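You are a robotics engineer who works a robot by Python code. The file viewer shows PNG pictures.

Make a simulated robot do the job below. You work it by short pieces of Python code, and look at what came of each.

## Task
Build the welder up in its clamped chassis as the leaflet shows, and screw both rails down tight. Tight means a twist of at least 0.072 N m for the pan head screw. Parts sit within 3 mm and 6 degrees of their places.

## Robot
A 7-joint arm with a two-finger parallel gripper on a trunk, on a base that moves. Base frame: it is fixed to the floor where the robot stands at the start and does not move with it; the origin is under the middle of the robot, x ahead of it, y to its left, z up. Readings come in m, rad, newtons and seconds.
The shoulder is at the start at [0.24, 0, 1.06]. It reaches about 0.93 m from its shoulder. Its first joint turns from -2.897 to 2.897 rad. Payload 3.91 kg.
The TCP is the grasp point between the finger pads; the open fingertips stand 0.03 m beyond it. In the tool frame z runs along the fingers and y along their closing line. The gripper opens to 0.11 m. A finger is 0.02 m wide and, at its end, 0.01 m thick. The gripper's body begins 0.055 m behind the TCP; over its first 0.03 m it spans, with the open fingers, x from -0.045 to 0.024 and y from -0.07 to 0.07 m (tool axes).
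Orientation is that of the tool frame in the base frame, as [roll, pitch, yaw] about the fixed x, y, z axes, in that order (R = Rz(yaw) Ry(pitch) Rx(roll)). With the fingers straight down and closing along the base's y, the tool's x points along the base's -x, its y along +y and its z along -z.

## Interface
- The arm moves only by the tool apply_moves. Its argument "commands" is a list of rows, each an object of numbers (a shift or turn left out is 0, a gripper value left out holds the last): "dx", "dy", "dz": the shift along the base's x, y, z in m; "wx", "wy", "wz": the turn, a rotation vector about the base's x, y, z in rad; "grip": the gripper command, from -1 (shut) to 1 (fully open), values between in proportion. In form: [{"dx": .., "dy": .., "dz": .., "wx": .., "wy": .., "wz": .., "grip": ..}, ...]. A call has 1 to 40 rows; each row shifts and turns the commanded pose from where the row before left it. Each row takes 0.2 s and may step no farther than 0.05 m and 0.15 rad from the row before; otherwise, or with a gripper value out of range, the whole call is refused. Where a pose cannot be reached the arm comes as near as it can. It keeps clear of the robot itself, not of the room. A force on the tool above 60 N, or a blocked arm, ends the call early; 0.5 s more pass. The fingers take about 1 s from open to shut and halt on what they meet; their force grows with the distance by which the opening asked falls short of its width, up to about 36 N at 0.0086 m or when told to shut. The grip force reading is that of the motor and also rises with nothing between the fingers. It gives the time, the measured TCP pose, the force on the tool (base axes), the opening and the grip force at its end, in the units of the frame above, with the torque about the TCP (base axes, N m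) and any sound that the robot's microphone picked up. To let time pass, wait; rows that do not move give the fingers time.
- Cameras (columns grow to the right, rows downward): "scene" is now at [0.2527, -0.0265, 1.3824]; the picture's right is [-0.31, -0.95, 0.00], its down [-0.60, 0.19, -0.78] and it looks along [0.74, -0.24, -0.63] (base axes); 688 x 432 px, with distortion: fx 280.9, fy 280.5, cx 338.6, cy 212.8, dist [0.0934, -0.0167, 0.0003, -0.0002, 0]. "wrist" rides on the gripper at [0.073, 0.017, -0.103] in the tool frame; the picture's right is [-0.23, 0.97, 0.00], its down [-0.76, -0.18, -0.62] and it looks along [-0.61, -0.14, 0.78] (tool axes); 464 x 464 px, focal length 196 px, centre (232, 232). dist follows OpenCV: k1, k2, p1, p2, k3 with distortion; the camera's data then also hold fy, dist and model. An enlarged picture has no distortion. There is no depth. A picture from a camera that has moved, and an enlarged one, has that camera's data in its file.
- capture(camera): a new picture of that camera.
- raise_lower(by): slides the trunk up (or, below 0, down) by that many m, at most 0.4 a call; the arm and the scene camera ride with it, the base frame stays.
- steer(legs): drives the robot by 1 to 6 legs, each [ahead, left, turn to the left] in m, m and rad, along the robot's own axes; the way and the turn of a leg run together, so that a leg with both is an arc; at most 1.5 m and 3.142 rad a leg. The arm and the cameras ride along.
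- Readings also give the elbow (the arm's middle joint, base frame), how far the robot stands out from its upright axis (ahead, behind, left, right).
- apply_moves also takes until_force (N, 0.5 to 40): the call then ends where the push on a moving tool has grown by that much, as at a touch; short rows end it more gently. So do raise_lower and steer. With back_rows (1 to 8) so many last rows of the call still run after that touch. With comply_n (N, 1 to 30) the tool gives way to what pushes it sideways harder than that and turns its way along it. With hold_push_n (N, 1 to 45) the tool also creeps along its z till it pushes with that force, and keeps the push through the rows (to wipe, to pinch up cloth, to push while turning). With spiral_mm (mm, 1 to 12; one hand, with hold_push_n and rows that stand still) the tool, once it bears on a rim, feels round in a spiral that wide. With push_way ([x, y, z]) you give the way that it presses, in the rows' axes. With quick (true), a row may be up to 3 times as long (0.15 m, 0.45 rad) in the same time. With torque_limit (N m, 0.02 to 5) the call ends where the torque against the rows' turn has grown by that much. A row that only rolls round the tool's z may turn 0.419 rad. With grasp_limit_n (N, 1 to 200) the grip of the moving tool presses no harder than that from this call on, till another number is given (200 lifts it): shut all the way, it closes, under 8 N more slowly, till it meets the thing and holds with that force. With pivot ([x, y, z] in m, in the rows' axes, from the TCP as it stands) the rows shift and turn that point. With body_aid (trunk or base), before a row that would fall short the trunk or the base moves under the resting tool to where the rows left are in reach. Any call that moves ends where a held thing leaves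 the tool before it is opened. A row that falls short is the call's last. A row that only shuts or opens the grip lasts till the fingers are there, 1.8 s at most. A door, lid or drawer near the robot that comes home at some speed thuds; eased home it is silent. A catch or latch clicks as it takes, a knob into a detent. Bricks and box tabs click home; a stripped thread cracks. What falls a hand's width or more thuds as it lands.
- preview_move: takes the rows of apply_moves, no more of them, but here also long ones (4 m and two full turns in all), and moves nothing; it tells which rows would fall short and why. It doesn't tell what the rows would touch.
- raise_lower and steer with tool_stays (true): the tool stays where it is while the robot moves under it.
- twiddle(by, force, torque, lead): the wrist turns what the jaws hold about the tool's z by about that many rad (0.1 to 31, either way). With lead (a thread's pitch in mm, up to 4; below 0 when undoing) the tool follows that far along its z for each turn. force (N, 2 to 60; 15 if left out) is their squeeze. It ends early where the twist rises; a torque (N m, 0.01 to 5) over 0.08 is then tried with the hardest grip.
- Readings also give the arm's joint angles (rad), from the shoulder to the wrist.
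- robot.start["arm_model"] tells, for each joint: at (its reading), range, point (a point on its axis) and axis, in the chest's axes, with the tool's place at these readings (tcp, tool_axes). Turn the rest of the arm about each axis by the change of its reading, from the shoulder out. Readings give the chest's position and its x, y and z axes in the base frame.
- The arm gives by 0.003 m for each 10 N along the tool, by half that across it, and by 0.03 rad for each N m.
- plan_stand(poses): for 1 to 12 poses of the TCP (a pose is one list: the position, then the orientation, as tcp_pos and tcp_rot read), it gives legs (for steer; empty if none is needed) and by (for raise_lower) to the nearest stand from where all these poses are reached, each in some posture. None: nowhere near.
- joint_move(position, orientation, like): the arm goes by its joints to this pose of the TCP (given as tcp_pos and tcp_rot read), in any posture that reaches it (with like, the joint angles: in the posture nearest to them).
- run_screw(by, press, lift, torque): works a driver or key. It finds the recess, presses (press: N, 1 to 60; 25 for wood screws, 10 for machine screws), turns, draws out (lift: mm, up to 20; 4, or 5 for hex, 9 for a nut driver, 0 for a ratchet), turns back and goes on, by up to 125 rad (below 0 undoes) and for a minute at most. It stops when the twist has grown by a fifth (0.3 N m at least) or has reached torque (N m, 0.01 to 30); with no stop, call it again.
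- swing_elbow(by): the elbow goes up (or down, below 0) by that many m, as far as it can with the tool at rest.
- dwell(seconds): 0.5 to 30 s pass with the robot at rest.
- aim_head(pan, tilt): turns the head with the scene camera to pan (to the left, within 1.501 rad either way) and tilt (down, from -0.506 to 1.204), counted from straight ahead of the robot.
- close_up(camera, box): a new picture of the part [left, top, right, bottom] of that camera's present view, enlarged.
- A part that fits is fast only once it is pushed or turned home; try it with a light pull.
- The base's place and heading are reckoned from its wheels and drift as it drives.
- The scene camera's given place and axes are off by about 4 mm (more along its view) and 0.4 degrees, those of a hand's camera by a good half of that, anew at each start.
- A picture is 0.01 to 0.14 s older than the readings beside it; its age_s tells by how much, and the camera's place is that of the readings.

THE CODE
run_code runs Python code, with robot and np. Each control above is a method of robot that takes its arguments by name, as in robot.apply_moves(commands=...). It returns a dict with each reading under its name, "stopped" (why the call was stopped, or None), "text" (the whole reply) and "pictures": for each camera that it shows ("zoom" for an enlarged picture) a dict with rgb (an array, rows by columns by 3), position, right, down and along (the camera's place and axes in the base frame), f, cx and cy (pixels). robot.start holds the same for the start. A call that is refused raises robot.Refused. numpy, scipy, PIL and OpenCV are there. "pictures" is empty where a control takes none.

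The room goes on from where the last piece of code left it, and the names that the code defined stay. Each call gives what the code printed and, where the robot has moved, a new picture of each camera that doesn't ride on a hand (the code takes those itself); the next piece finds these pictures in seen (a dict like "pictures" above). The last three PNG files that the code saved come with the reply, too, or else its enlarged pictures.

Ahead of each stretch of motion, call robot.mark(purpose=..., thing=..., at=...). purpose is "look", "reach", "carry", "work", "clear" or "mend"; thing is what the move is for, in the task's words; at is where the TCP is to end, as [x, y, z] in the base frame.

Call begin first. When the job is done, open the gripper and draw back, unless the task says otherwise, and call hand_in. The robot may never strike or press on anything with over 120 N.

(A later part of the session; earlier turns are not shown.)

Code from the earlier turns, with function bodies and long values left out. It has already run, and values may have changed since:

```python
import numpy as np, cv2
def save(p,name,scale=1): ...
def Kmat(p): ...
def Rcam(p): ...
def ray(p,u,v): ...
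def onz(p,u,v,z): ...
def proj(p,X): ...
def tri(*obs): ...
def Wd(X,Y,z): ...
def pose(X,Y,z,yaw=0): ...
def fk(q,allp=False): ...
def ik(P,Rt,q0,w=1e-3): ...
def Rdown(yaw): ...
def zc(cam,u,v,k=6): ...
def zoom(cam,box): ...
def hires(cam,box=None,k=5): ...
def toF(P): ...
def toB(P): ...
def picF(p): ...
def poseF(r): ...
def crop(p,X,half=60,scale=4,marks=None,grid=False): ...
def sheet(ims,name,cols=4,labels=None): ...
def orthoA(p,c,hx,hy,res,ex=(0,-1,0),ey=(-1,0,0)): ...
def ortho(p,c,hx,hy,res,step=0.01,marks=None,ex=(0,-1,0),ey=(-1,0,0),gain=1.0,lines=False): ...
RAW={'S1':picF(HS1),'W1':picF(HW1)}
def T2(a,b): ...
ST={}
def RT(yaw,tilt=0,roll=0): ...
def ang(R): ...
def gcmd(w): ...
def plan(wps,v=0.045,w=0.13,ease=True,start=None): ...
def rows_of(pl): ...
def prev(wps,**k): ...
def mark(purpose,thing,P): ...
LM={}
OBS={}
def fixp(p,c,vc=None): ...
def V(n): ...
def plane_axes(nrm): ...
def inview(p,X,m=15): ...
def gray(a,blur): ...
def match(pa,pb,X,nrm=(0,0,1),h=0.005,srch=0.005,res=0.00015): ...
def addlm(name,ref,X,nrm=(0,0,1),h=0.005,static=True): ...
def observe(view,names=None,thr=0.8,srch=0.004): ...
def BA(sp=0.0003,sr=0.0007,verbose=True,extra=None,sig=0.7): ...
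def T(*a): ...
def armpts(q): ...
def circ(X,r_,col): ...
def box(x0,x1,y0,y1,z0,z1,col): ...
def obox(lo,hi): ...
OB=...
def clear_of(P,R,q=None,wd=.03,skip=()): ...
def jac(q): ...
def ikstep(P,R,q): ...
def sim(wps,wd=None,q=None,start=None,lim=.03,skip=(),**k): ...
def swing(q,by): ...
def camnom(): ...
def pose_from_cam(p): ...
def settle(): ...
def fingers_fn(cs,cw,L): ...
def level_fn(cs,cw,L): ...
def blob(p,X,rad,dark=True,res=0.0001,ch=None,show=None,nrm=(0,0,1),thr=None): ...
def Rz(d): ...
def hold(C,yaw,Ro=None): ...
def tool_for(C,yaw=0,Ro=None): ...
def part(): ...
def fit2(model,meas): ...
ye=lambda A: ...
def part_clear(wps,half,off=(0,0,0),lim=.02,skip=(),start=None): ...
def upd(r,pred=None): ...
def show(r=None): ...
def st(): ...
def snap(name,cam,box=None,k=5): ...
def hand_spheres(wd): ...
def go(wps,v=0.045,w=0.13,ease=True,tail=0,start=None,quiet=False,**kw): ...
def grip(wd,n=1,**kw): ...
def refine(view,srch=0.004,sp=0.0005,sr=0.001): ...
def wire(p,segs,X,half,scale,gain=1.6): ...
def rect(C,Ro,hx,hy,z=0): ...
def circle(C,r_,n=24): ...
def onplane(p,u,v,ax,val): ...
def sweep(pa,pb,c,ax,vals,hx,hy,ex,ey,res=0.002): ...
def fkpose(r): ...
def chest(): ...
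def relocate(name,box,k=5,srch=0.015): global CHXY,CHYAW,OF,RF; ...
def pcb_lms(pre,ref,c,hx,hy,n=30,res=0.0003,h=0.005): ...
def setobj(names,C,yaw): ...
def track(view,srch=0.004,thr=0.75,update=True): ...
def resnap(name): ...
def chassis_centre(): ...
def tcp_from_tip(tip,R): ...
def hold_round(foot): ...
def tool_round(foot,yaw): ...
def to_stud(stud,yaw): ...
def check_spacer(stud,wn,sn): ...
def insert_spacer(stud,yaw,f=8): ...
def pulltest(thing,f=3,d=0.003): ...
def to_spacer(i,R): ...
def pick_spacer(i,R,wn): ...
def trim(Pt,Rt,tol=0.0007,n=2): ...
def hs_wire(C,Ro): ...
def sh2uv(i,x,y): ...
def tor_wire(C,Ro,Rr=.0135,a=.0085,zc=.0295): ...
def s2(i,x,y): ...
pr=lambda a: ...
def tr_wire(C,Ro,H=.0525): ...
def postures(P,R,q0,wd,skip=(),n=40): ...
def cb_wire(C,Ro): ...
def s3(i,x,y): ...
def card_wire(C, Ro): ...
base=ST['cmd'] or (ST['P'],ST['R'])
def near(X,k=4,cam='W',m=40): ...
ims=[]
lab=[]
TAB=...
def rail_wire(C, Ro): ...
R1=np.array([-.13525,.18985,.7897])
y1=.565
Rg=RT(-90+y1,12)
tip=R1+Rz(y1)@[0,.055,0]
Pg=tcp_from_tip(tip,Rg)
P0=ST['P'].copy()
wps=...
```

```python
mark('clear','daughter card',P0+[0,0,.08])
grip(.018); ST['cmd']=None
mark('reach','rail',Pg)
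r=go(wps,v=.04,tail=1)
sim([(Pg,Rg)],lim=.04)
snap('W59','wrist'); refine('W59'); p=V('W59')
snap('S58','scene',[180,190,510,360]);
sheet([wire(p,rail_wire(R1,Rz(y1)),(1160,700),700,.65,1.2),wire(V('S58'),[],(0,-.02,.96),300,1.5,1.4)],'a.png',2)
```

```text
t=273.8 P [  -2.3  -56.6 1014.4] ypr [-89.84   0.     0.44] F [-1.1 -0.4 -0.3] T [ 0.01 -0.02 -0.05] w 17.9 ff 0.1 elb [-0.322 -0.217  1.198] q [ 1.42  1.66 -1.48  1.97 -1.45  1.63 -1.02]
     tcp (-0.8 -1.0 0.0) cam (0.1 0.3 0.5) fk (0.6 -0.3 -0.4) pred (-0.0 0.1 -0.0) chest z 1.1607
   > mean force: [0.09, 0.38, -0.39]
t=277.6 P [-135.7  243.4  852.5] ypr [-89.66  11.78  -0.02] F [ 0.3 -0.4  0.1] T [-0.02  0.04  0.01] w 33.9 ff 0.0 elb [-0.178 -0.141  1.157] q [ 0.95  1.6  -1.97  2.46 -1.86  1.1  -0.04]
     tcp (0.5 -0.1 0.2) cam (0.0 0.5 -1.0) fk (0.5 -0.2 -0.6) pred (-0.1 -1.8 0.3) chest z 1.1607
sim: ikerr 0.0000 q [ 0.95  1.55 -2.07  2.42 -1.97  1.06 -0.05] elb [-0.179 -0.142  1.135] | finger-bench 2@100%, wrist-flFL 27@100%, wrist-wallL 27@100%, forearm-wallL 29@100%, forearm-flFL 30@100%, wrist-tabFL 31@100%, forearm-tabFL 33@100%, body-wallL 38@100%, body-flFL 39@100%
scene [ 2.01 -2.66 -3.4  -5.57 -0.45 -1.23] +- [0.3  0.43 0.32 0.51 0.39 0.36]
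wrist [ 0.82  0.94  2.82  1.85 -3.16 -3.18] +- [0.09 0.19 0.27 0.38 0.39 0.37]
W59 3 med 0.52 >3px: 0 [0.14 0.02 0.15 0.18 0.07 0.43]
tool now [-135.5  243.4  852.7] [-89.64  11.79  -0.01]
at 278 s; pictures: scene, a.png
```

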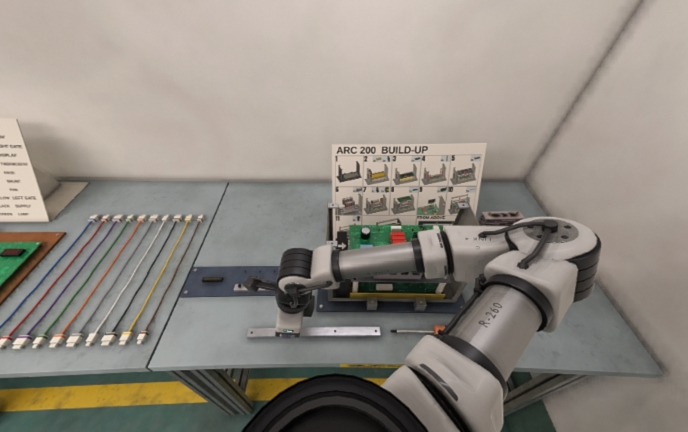

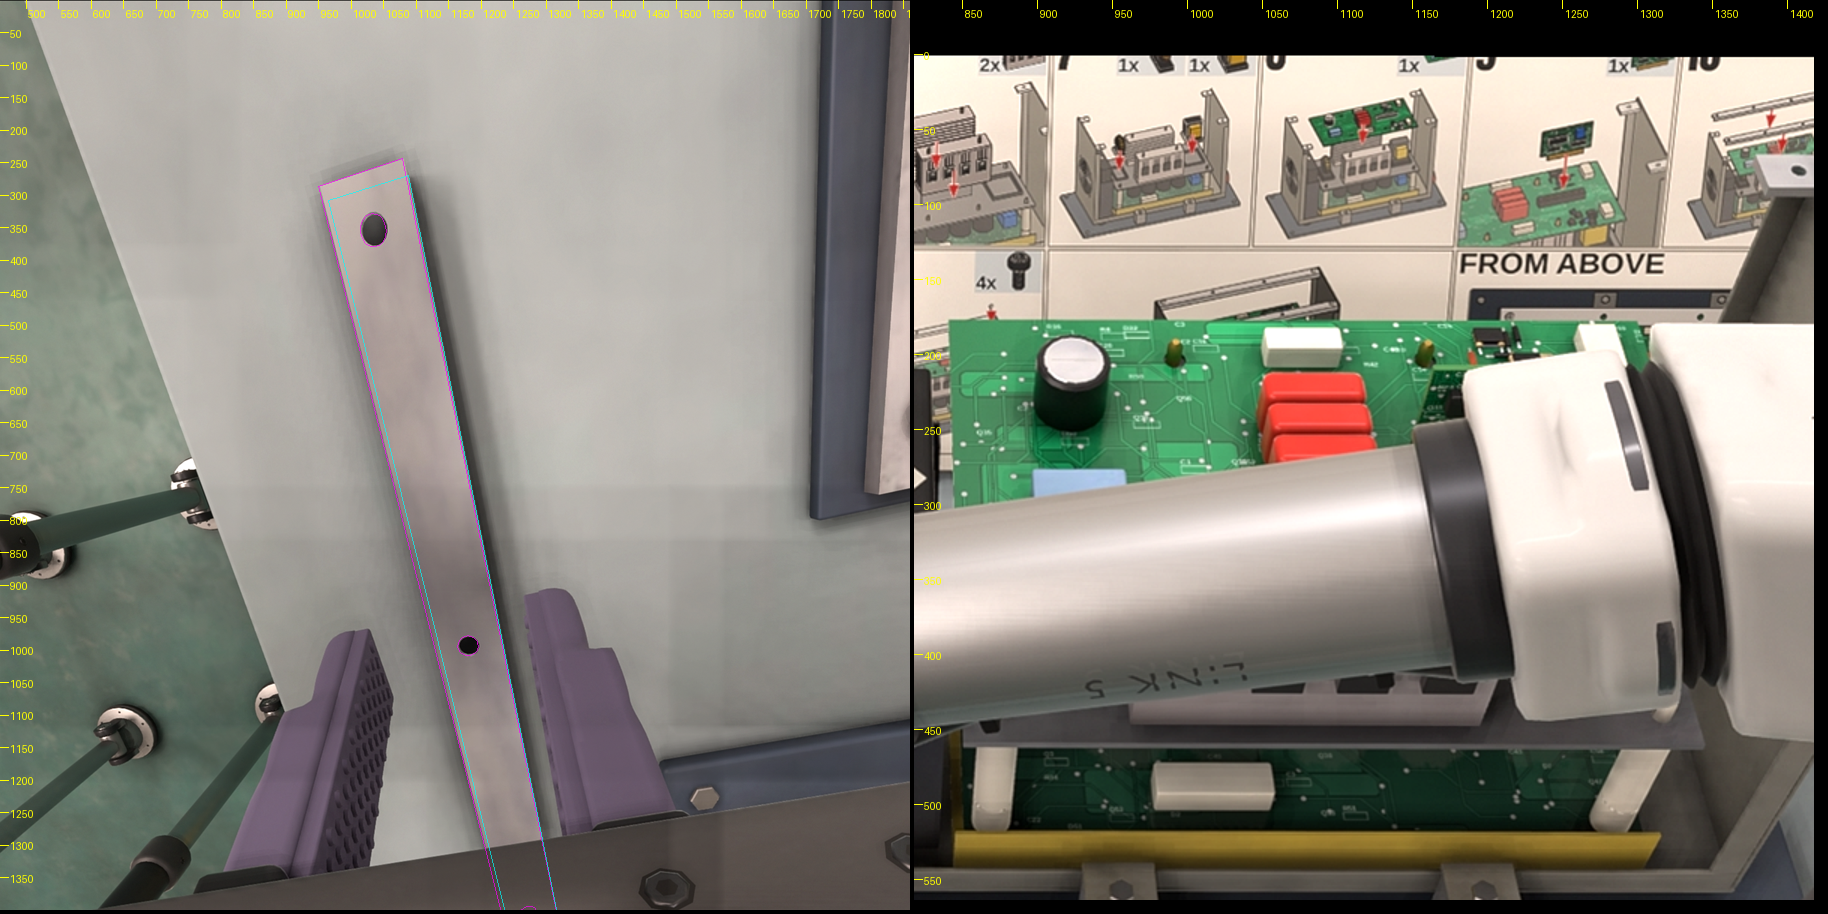

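```python
r=go([(Pg+[0,0,.02],Rg,.03,.008),(Pg,Rg,.03)],v=0.011,tail=1)
r=grip(0)
for n in('r1','r2','r3','r4'): LM[n]['static']=False
snap('W60','wrist'); p=V('W60')
snap('S59','scene',[230,300,400,360],k=6)
sh=[]
h1,d1=blob(p,R1+Rz(y1)@[0,.147,0],.0029,show=sh);print(h1,d1)
h2,d2=blob(p,R1+Rz(y1)@[0,.05,0],.0029,show=sh);print(h2,d2)
h4,d4=blob(V('S59'),R1+Rz(y1)@[0,-.147,0],.0029,show=sh);print(h4,d4)
sheet([wire(p,rail_wire(R1,Rz(y1)),(1160,700),700,.65,1.2)]+[s_.resize((400,400)) for s_ in sh],'a.png',2)
```

```text
t=279.1 P [-135.2  237.1  813.5] ypr [-89.16  11.86  -0.02] F [ 0.7 -0.6 -0.9] T [ 0.03  0.03 -0.02] w 29.7 ff 0.0 elb [-0.181 -0.142  1.135] q [ 0.96  1.55 -2.07  2.42 -1.96  1.06 -0.06]
     tcp (0.1 -0.2 -0.0) cam (-0.1 0.2 0.0) fk (0.8 -0.6 -0.3) pred (-0.6 1.5 -0.7) chest z 1.1607
t=280.1 P [-135.1  236.7  813.4] ypr [-89.09  12.32   0.08] F [ 0.1  0.3 -1.1] T [-0.02 -0.04  0.02] w 18.1 ff 35.5 elb [-0.185 -0.145  1.135] q [ 0.96  1.55 -2.08  2.42 -1.96  1.05 -0.07]
     tcp (0.0 -0.0 0.0) cam (0.3 -0.3 -0.1) fk (0.1 -0.3 -0.5) pred (-0.0 0.4 0.2) chest z 1.1607
   > mean force: [-0.13, 0.19, -0.11]
[-0.1362  0.3367  0.7897] 0.005357127900128069
[-0.1352  0.24    0.7897] 0.005252723192250947
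[-0.1335  0.0429  0.7897] 0.005464781196147129
at 280 s; pictures: scene, a.png
```

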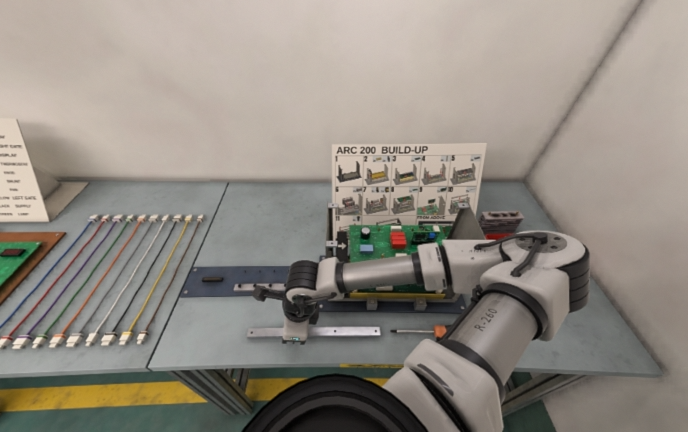

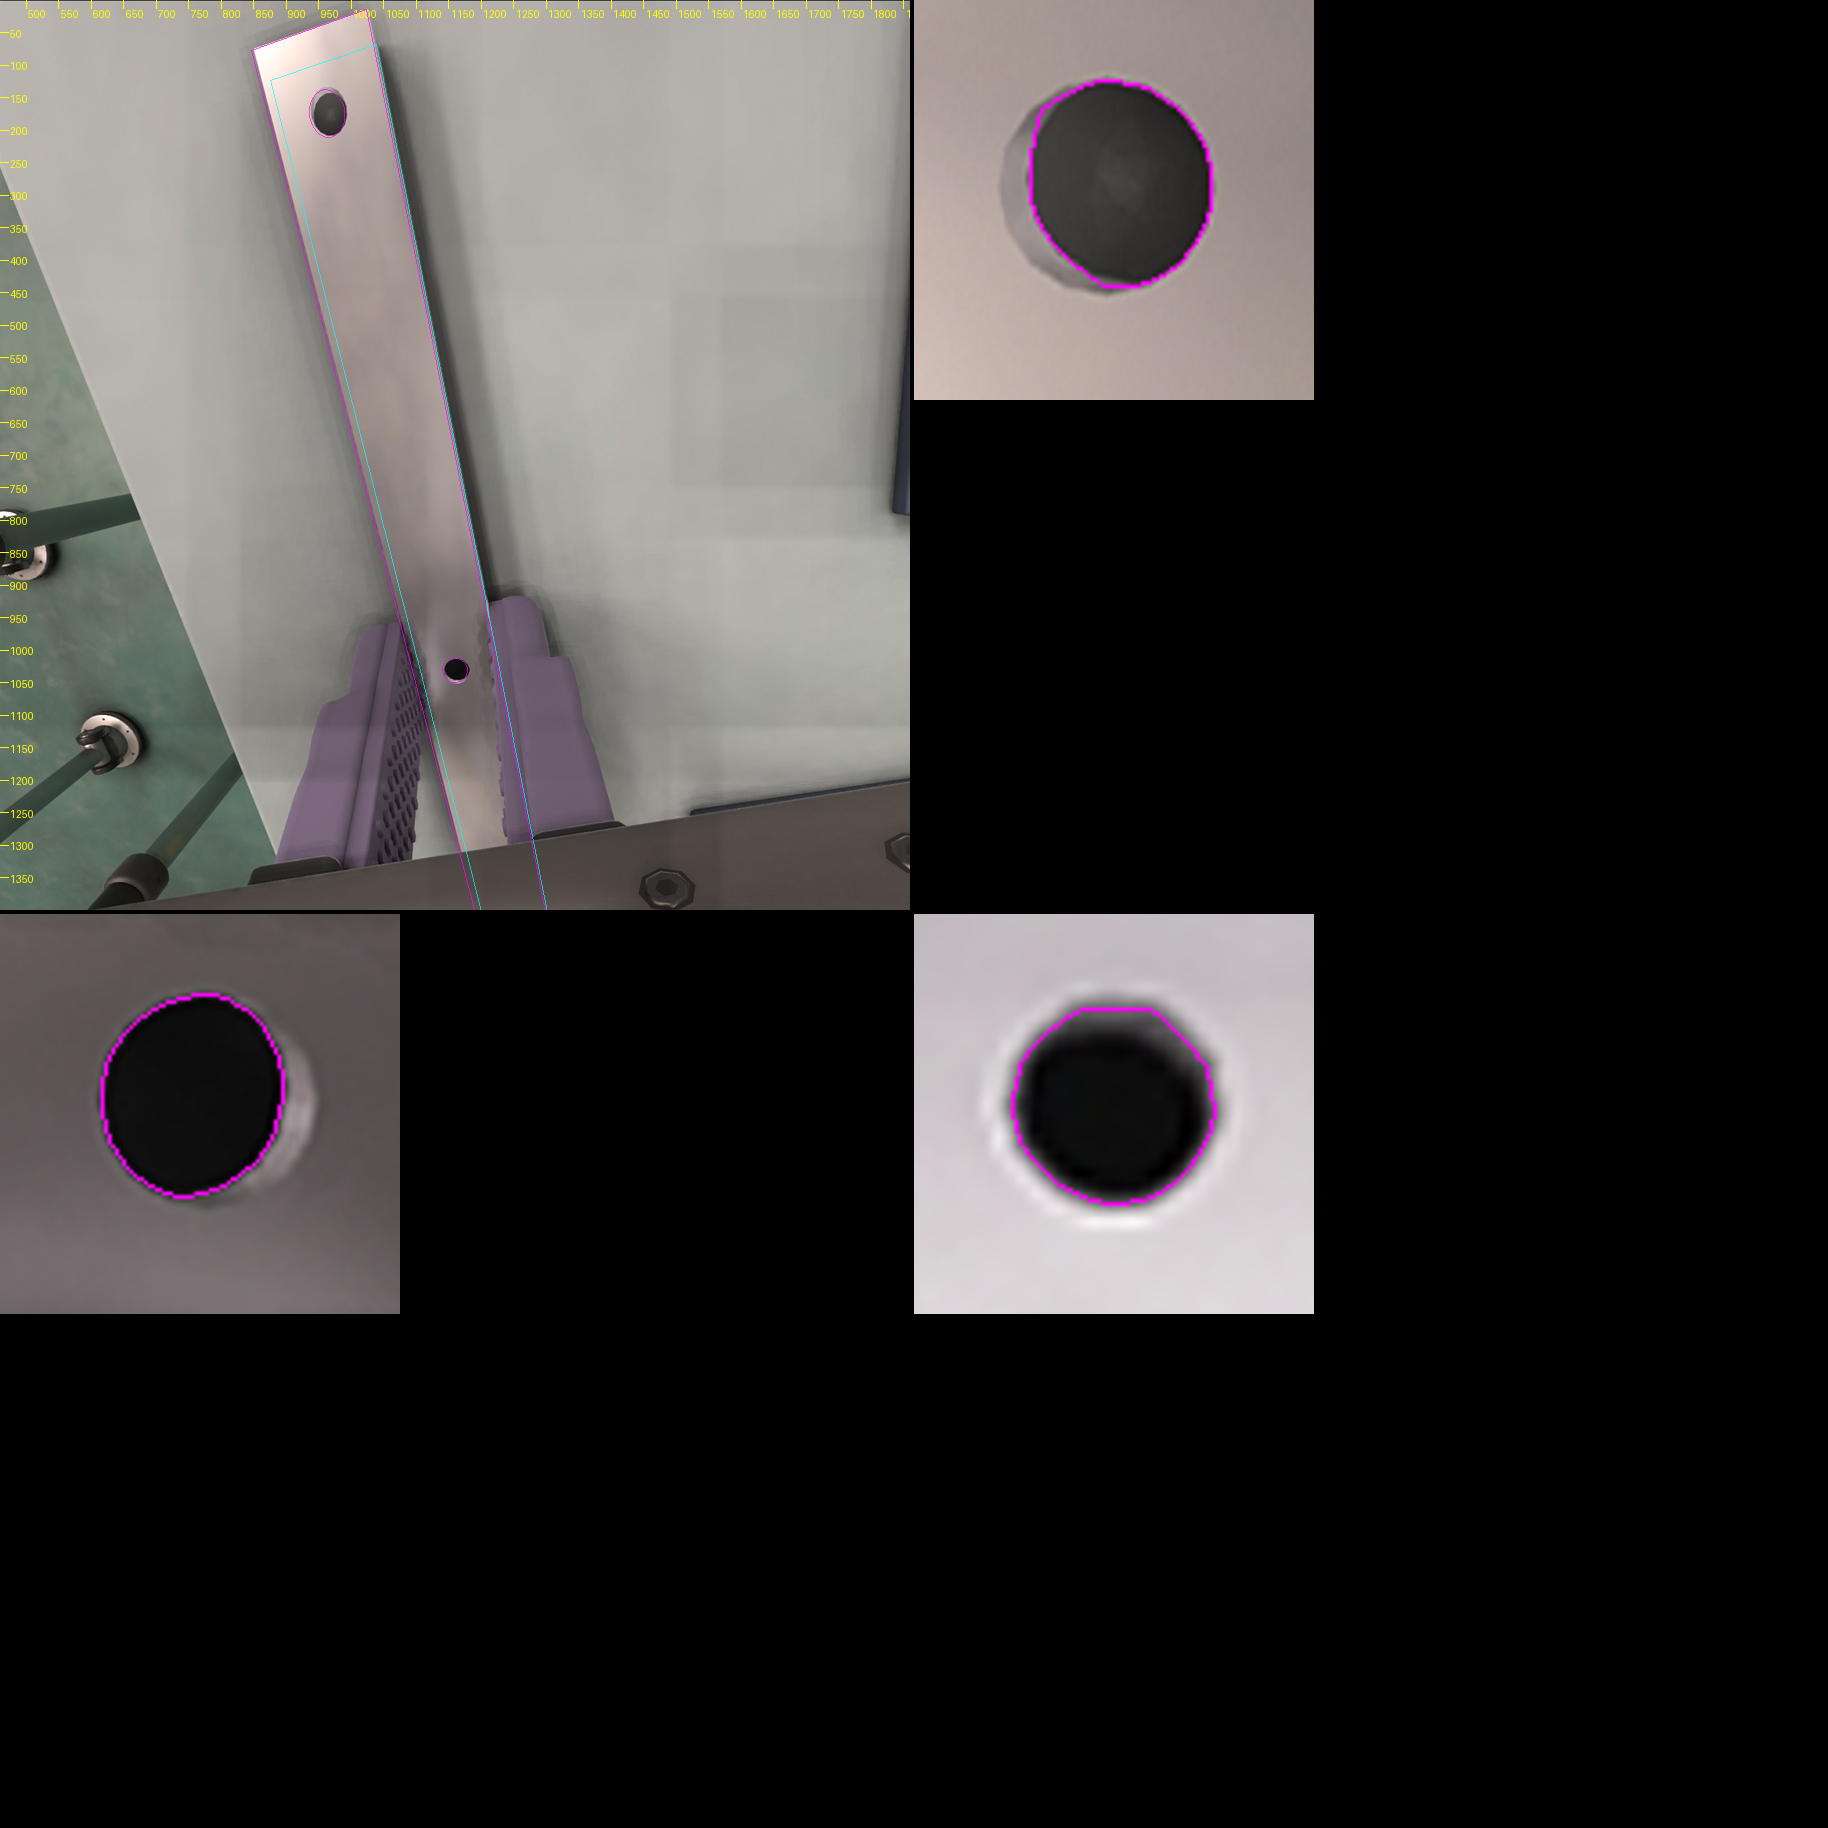

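```python
hold((-.1349,.1899,.7897),0.55)
RF_=(TAB['FL']+TAB['FR'])/2+[0,0,.002]
Ph,Rh=tool_for(RF_+[0,0,.0185],0.04)
P0=ST['P'].copy();ST['load']=0.5
wps=[(P0+[0,0,.03],None,None,.01),((-.125,.225,1.06),None,None,.06),((-.10,.15,1.115),Rh,None,.04),((Ph[0],Ph[1],1.108),Rh,None,.025),(Ph,Rh)]
q=sim(wps,lim=.035);part_clear(wps,np.array([.0095,.157,.0048]),(0,0,-.0048),lim=.04);prev(wps)
mark('carry','rail',tool_for(RF_,0)[0])
r=go(wps,v=.03,tail=2);st()
def railfit(wn,sn,update=True):
    """pose of the held rail from its holes and corners in the hand camera and the scene camera"""
    pass
snap('W61','wrist'); refine('W61'); st(); C,Ro=part()
snap('S60','scene',[310,190,510,290],k=6); observe('S60'); BA(sp=.0005,sr=.001,verbose=['S60'])
tb=[(circle(X,.0022),(255,255,0)) for X in TAB.values()]+[(rect(X,Rz(0),.007,.011,0),(255,255,0)) for X in TAB.values()]
sheet([wire(V('W61'),rail_wire(C,Ro)+tb,(1100,500),500,.62,1.2)]+[wire(V('S60'),rail_wire(C,Ro)+tb,C+Ro@[0,y,-.008],78,4,1.3) for y in(.14,-.14)],'a.png',3)
```

```text
sim: ikerr 0.0000 q [ 1.45  1.68 -1.31  2.17 -1.17  1.57 -0.81] elb [-0.335 -0.217  1.21 ] | finger-bench 2@0%, wrist-flFL 25@0%, wrist-wallL 25@0%, forearm-wallL 29@0%, forearm-flFL 29@0%, wrist-tabFL 29@0%, body-wallL 30@25%, forearm-tabFL 32@0%, body-flFL 32@25%, body-tabFL 33@25%
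part: bench 0.1@0%, wallR 8.0@100%, wallL 8.1@100%, tabFL 11.4@100%, tabFR 11.4@100%, flFL 24.9@100%, flFR 24.9@100%
13 rows: every row is in reach
t=284.2 P [ -54.6   45.7 1066.8] ypr [-89.57  12.2   -0.18] F [ 0.2 -0.6 -1.8] T [ 0.03 -0.03  0.  ] w 18.1 ff 35.8 elb [-0.338 -0.217  1.203] q [ 1.45  1.67 -1.31  2.18 -1.18  1.57 -0.8 ]
     tcp (-0.2 0.8 -1.0) cam (0.2 -0.5 -0.0) fk (-0.5 0.2 -0.4) pred (0.3 -0.6 3.4) chest z 1.1585
   > mean force: [0.06, -0.08, -1.43]
     part [ -54.72   -1.09 1043.2 ] rot [-0.12 -0.25  0.02]
scene [ 2.02 -2.71 -3.4  -5.61 -0.46 -1.24] +- [0.3  0.43 0.32 0.51 0.39 0.36]
wrist [ 0.82  0.94  2.83  1.86 -3.21 -3.2 ] +- [0.09 0.19 0.27 0.37 0.39 0.36]
W61 20 med 0.15 >3px: 0 [-0.62  0.03 -0.46  0.39  0.55 -0.67]
tool now [ -55.3   45.8 1066.3] [-89.61  12.22  -0.14]
     part [ -55.39   -1.05 1042.72] rot [-0.1  -0.22 -0.02]
scene [ 2.01 -2.7  -3.4  -5.61 -0.46 -1.24] +- [0.3  0.43 0.32 0.51 0.39 0.36]
wrist [ 0.82  0.94  2.83  1.86 -3.21 -3.2 ] +- [0.09 0.19 0.27 0.37 0.39 0.36]
S60 20 med 0.06 >3px: 0 [-0.04  0.04  0.06  0.04  0.01  0.02]
at 284 s; pictures: scene, a.png
```

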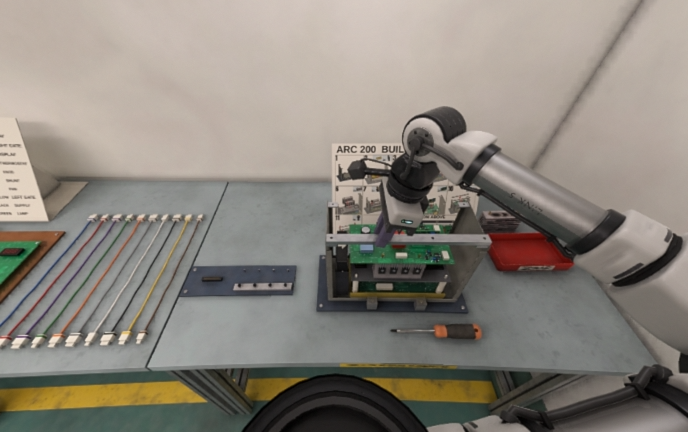

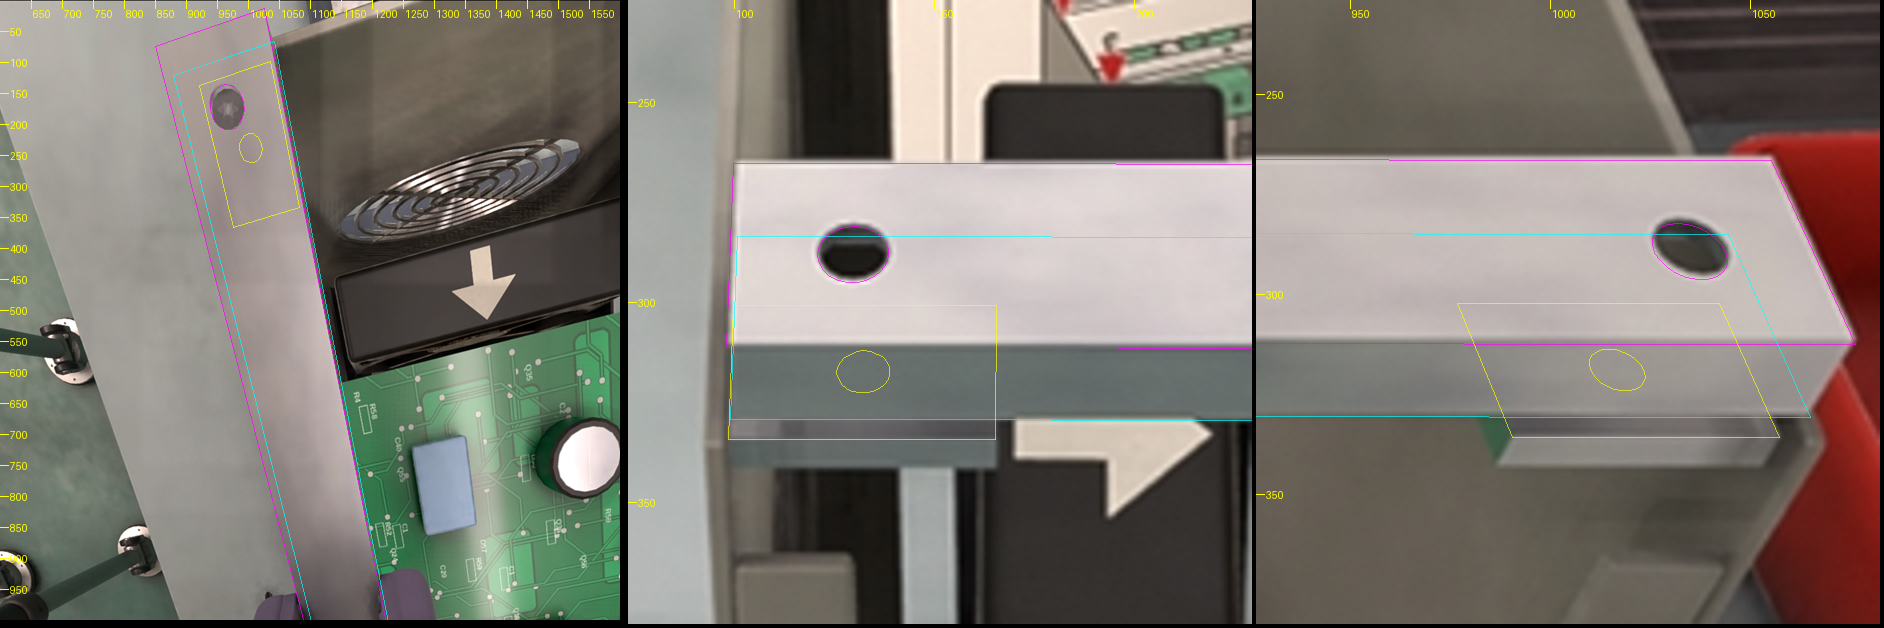

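```python
P1,R1_=tool_for(RF_+[-.0002,0,.0125],0.04);Pe,Re=tool_for(RF_+[-.0002,0,-.005],0.04)
r=go([(P1,R1_,None,.001),(Pe,Re)],v=0.0018,ease=False,until_force=6); st()
snap('W62','wrist'); refine('W62'); st(); C,Ro=part()
snap('S61','scene',[310,190,510,290],k=6); observe('S61'); BA(sp=.0005,sr=.001,verbose=['S61'])
sheet([wire(V('W62'),rail_wire(C,Ro)+tb,C+Ro@[0,.14,0],155,2,1.2)]+[wire(V('S61'),rail_wire(C,Ro)+tb,C+Ro@[0,y,-.008],78,4,1.3) for y in(.14,-.14)],'a.png',3)
```

```text
t=287.5 P [ -53.7   44.8 1051.5] ypr [-89.62  12.35  -0.21] F [0.3 0.5 1.3] T [ 0.09  0.01 -0.04] w 18.1 ff 35.5 elb [-0.337 -0.219  1.196] q [ 1.45  1.66 -1.34  2.19 -1.22  1.56 -0.81]
     tcp (0.1 -0.4 0.0) cam (0.0 0.0 -1.0) fk (-0.1 -0.1 0.3) pred - chest z 1.1585
   > stopped in row 12: the force on the tool changed by as much as was asked; the commanded pose now lies on the row's line, as far along as the tool got
     part [ -53.8    -1.94 1027.83] rot [ 0.03 -0.28 -0.03]
scene [ 2.02 -2.72 -3.39 -5.62 -0.47 -1.24] +- [0.3  0.43 0.32 0.51 0.39 0.36]
wrist [ 0.83  0.94  2.82  1.83 -3.25 -3.23] +- [0.09 0.19 0.27 0.37 0.39 0.36]
W62 18 med 0.18 >3px: 0 [-0.51  0.02 -0.15 -0.44  0.56  0.12]
tool now [ -54.2   44.8 1051.3] [-89.62  12.32  -0.17]
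     part [ -54.32   -1.93 1027.69] rot [ 0.   -0.25 -0.03]
scene [ 2.02 -2.72 -3.39 -5.61 -0.47 -1.24] +- [0.3  0.43 0.32 0.51 0.39 0.36]
wrist [ 0.83  0.94  2.82  1.83 -3.25 -3.23] +- [0.09 0.19 0.27 0.37 0.39 0.36]
S61 22 med 0.08 >3px: 0 [ 0.01  0.02  0.04  0.08 -0.02  0.04]
at 287 s; pictures: scene, a.png
```

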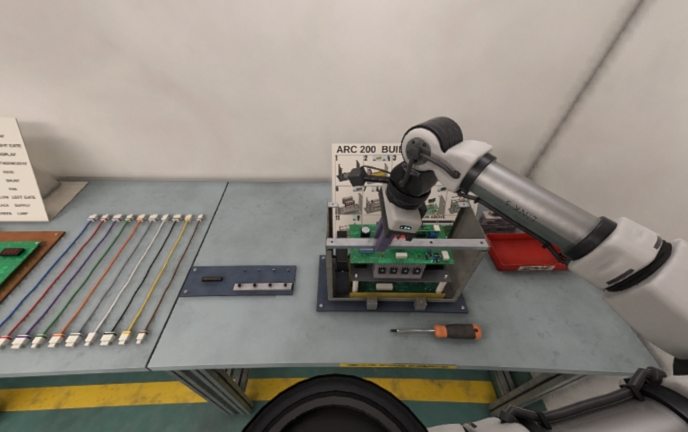

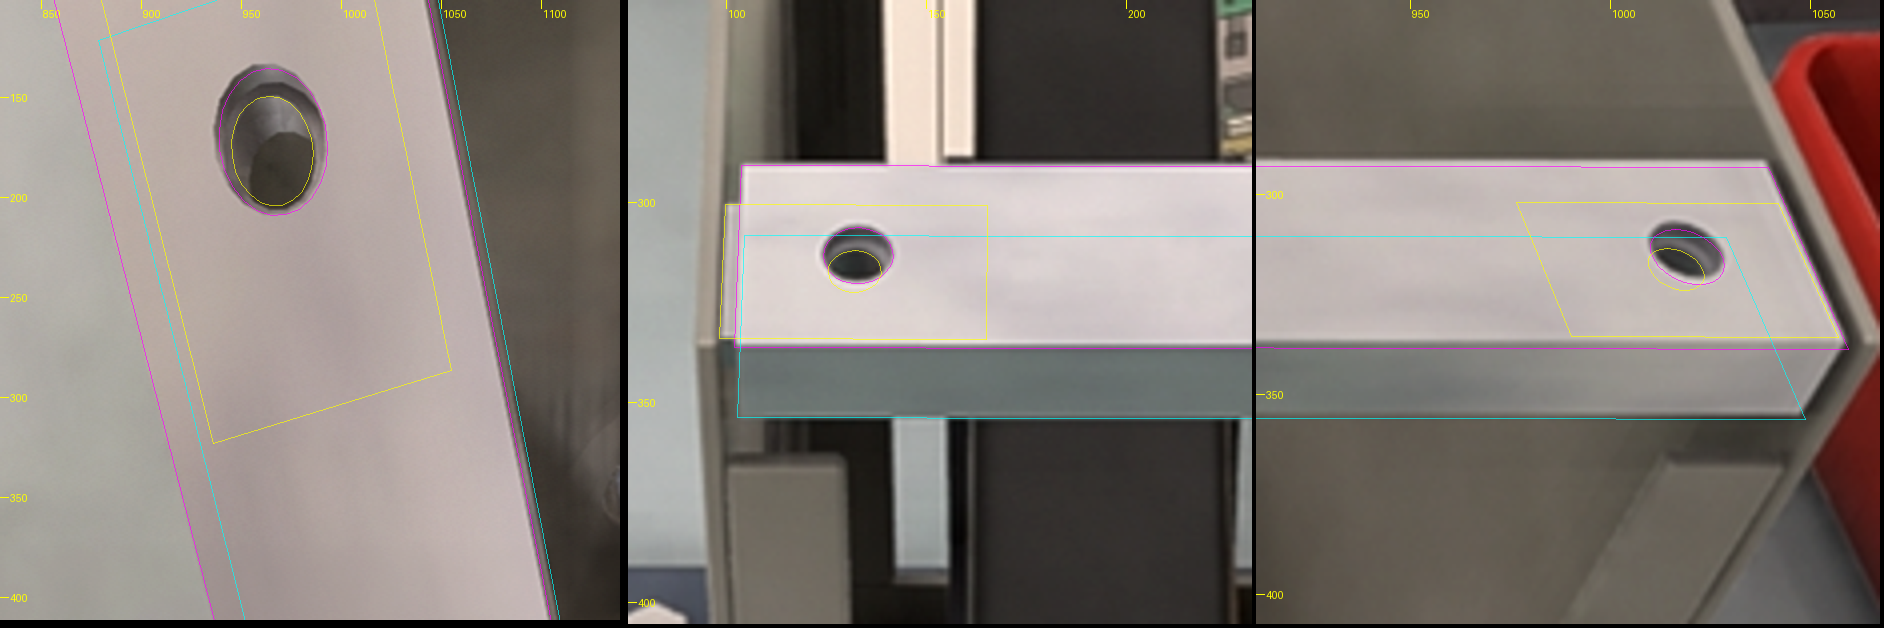

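```python
for X in[(.391,-.0672,.7897),(.391,-.167,.7897),(.391,-.264,.7897),(.308,-.185,.79)]:
    print(X,near(np.array(X),12,'WS',15))
ims=[ortho(V(n),(.385,-.117,.7897),.18,.04,.0002,gain=1.2) for n in('W36','W33','W34','W37')]
sheet(ims,'a.png',1,('W36','W33','W34','W37'))
OB['railF']=obox((-.064,-.159,1.018),(-.045,.156,1.028))
for tl,off in((48,.04),(42,.055)):
  for sx,sy,dz in[(-.275,-.17,0),(-.275,-.17,-.05),(-.275,-.17,-.1),(-.275,-.10,-.05),(-.275,-.10,-.1)]:
    ST['simshift']=0;c_,_=chest();ST['simshift']=np.array([sx-.1-c_[0],sy-c_[1],1.16+dz-c_[2]])
    R=RT(-90,tl);P=tcp_from_tip(np.array([.369,-.1172-off,.7885]),R)
    res=postures(P,R,[0.7,1.5,-1.8,.8,-1.2,1.0,-.6],.072)
    res.sort(key=lambda a:-armpts(a[2])[2][3][2])
    print(tl,sx,sy,dz,[(round(a[0]*1e3),a[1][0][:4]+'-'+a[1][1],np.round(armpts(a[2])[2][3][1:],2).tolist(),round(float(a[2][3]),2)) for a in res[:30:6]])
ST['simshift']=0
```

```text
(0.391, -0.0672, 0.7897) ['W10', 'S41', 'W2', 'W42', 'S1', 'S42', 'S15', 'S13', 'S2', 'S3', 'S20', 'S38']
(0.391, -0.167, 0.7897) ['W13', 'W10', 'S14', 'W9', 'S1', 'S13', 'S42', 'S15', 'S2', 'W42', 'S3', 'S20']
(0.391, -0.264, 0.7897) ['W13', 'W10', 'W57', 'W56', 'S14', 'W55', 'W54', 'W53', 'S1', 'W61', 'S13', 'S15']
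(0.308, -0.185, 0.79) ['W13', 'W10', 'W57', 'W56', 'W55', 'W54', 'W53', 'W32', 'S14', 'W9', 'W62', 'W61']
48 -0.275 -0.17 0 [(20, 'wris-wallBack', [-0.31, 1.12], 0.73), (20, 'wris-wallBack', [-0.34, 1.09], 0.73), (20, 'wris-wallBack', [-0.34, 1.05], 0.73), (20, 'wris-wallBack', [-0.33, 1.0], 0.73), (20, 'wris-wallBack', [-0.29, 0.97], 0.73)]
48 -0.275 -0.17 -0.05 [(20, 'wris-wallBack', [-0.32, 1.12], 0.86), (20, 'wris-wallBack', [-0.35, 1.08], 0.86), (20, 'wris-wallBack', [-0.37, 1.03], 0.86), (20, 'wris-wallBack', [-0.35, 0.98], 0.86), (20, 'wris-wallBack', [-0.31, 0.93], 0.86)]
48 -0.275 -0.17 -0.1 [(20, 'wris-wallBack', [-0.33, 1.11], 0.94), (20, 'wris-wallBack', [-0.37, 1.06], 0.94), (20, 'wris-wallBack', [-0.38, 1.01], 0.94), (20, 'wris-wallBack', [-0.36, 0.94], 0.94), (15, 'fore-burnt', [-0.32, 0.9], 0.94)]
48 -0.275 -0.1 -0.05 [(16, 'fore-leaflet', [-0.27, 1.09], 0.66), (20, 'wris-wallBack', [-0.29, 1.06], 0.66), (20, 'wris-wallBack', [-0.29, 1.02], 0.66), (11, 'uppe-wallR', [-0.28, 0.99], 0.66), (-5, 'uppe-wallR', [-0.25, 0.96], 0.66)]
48 -0.275 -0.1 -0.1 [(17, 'uppe-wallR', [-0.28, 1.08], 0.77), (20, 'wris-wallBack', [-0.31, 1.05], 0.77), (20, 'wris-wallBack', [-0.31, 1.0], 0.77), (18, 'uppe-wallR', [-0.29, 0.95], 0.77), (2, 'fore-leaflet', [-0.26, 0.92], 0.77)]
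42 -0.275 -0.17 0 [(20, 'wris-wallBack', [-0.32, 1.14], 0.79), (20, 'wris-wallBack', [-0.34, 1.11], 0.79), (20, 'wris-wallBack', [-0.35, 1.06], 0.79), (20, 'wris-wallBack', [-0.34, 1.01], 0.79), (20, 'wris-wallBack', [-0.3, 0.98], 0.79)]
42 -0.275 -0.17 -0.05 [(20, 'wris-wallBack', [-0.33, 1.13], 0.9), (20, 'wris-wallBack', [-0.36, 1.09], 0.9), (20, 'wris-wallBack', [-0.37, 1.04], 0.9), (20, 'wris-wallBack', [-0.35, 0.98], 0.9), (20, 'wris-wallBack', [-0.31, 0.94], 0.9)]
42 -0.275 -0.17 -0.1 [(20, 'wris-wallBack', [-0.33, 1.12], 0.97), (20, 'wris-wallBack', [-0.37, 1.07], 0.97), (20, 'wris-wallBack', [-0.38, 1.01], 0.97), (20, 'wris-wallBack', [-0.36, 0.95], 0.97), (20, 'wris-wallBack', [-0.32, 0.9], 0.97)]
42 -0.275 -0.1 -0.05 [(20, 'fore-leaflet', [-0.27, 1.11], 0.71), (20, 'wris-wallBack', [-0.3, 1.07], 0.71), (20, 'wris-wallBack', [-0.3, 1.03], 0.71), (14, 'uppe-wallR', [-0.28, 0.99], 0.71), (-4, 'uppe-wallR', [-0.25, 0.96], 0.71)]
42 -0.275 -0.1 -0.1 [(20, 'fore-leaflet', [-0.28, 1.1], 0.8), (20, 'wris-wallBack', [-0.31, 1.06], 0.8), (20, 'wris-wallBack', [-0.32, 1.01], 0.8), (20, 'wris-wallBack', [-0.3, 0.96], 0.8), (5, 'uppe-flFR', [-0.27, 0.92], 0.8)]
at 287 s; pictures: a.png
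```

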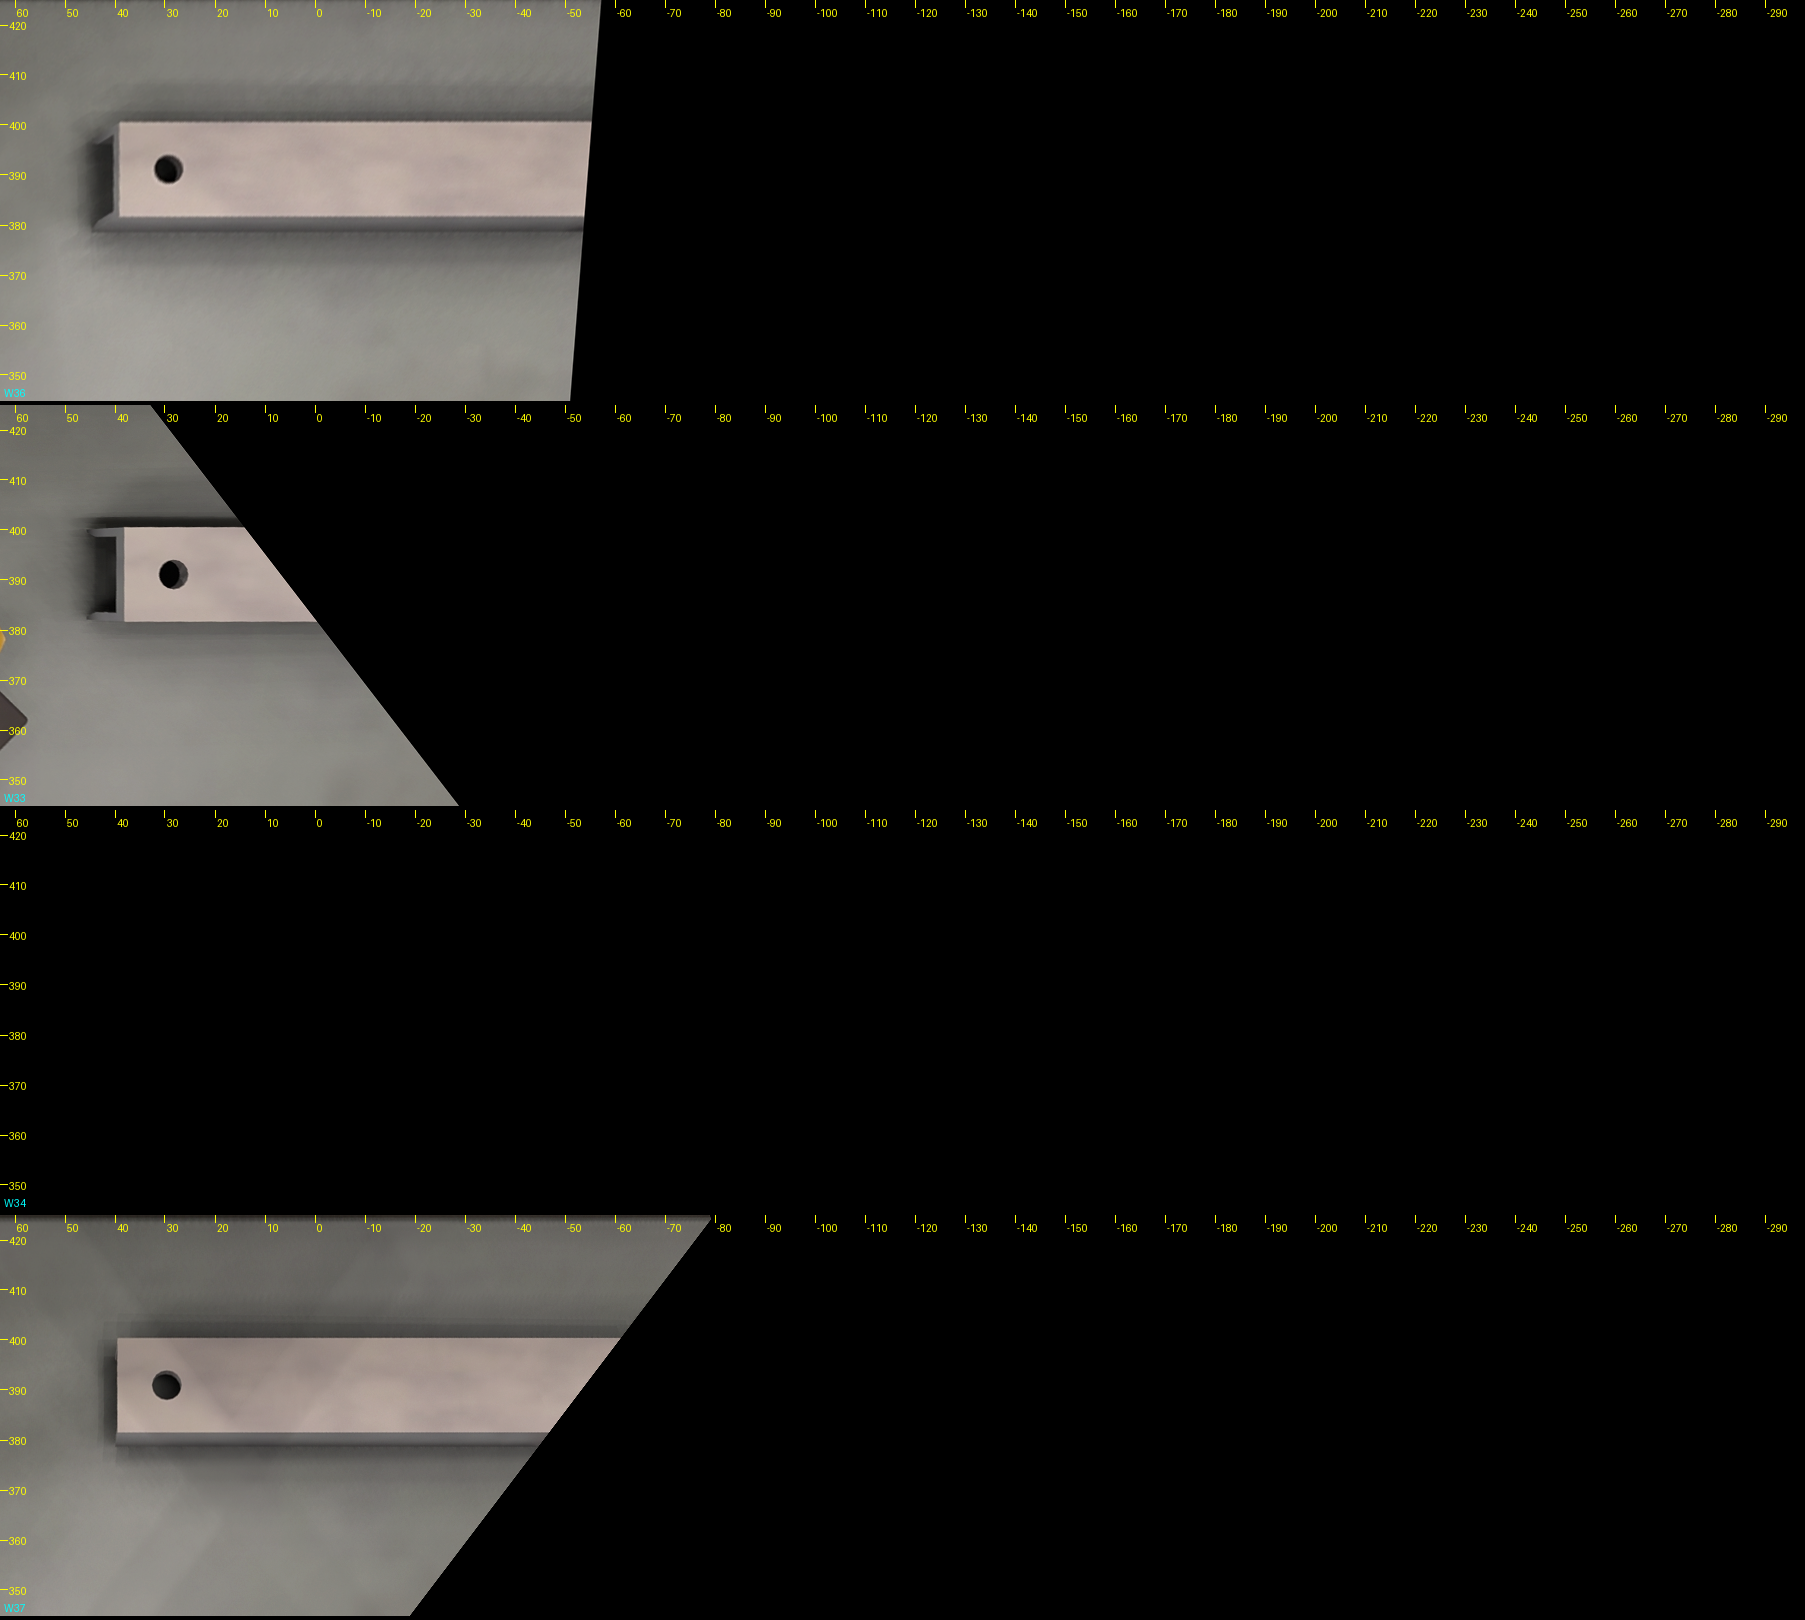

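```python
SC=[np.array([-.020,y,.80]) for y in(.272,.312,.352,.392)]
ims=[];lab=[]
for i,X in enumerate(SC):
    ns=near(X,14);print(ns)
for X,n in[(SC[0],'W43'),(SC[0],'W44'),(SC[0],'W7'),(SC[0],'W25'),(SC[3],'W51'),(SC[3],'W16'),(SC[3],'W31'),(SC[1],'W22'),(SC[1],'W7'),(SC[1],'W8'),(SC[2],'W3'),(SC[1],'W60')]:
    p=V(n);d=X-p['position'];az=np.arctan2(d[1],d[0]);ex=np.array([np.sin(az),-np.cos(az),0]);ey=np.cross(d/np.linalg.norm(d),ex)
    ims.append(ortho(p,X,.014,.014,.00006,ex=ex,ey=ey,step=0,gain=2.2));lab.append('%s el %.0f'%(n,np.degrees(np.arcsin(-d[2]/np.linalg.norm(d)))))
sheet(ims,'a.png',4,lab)
```

```text
['W44', 'W60', 'W43', 'W25', 'W59', 'W22', 'W24', 'W21', 'W48', 'W47', 'W17', 'W7', 'W30', 'W45']
['W60', 'W25', 'W43', 'W22', 'W59', 'W24', 'W21', 'W18', 'W48', 'W31', 'W47', 'W30', 'W51', 'W7']
['W25', 'W22', 'W24', 'W19', 'W21', 'W31', 'W18', 'W15', 'W52', 'W48', 'W30', 'W47', 'W51', 'W7']
['W22', 'W21', 'W16', 'W19', 'W31', 'W52', 'W15', 'W18', 'W30', 'W51', 'W48', 'W47', 'W2', 'W45']
at 287 s; pictures: a.png
```

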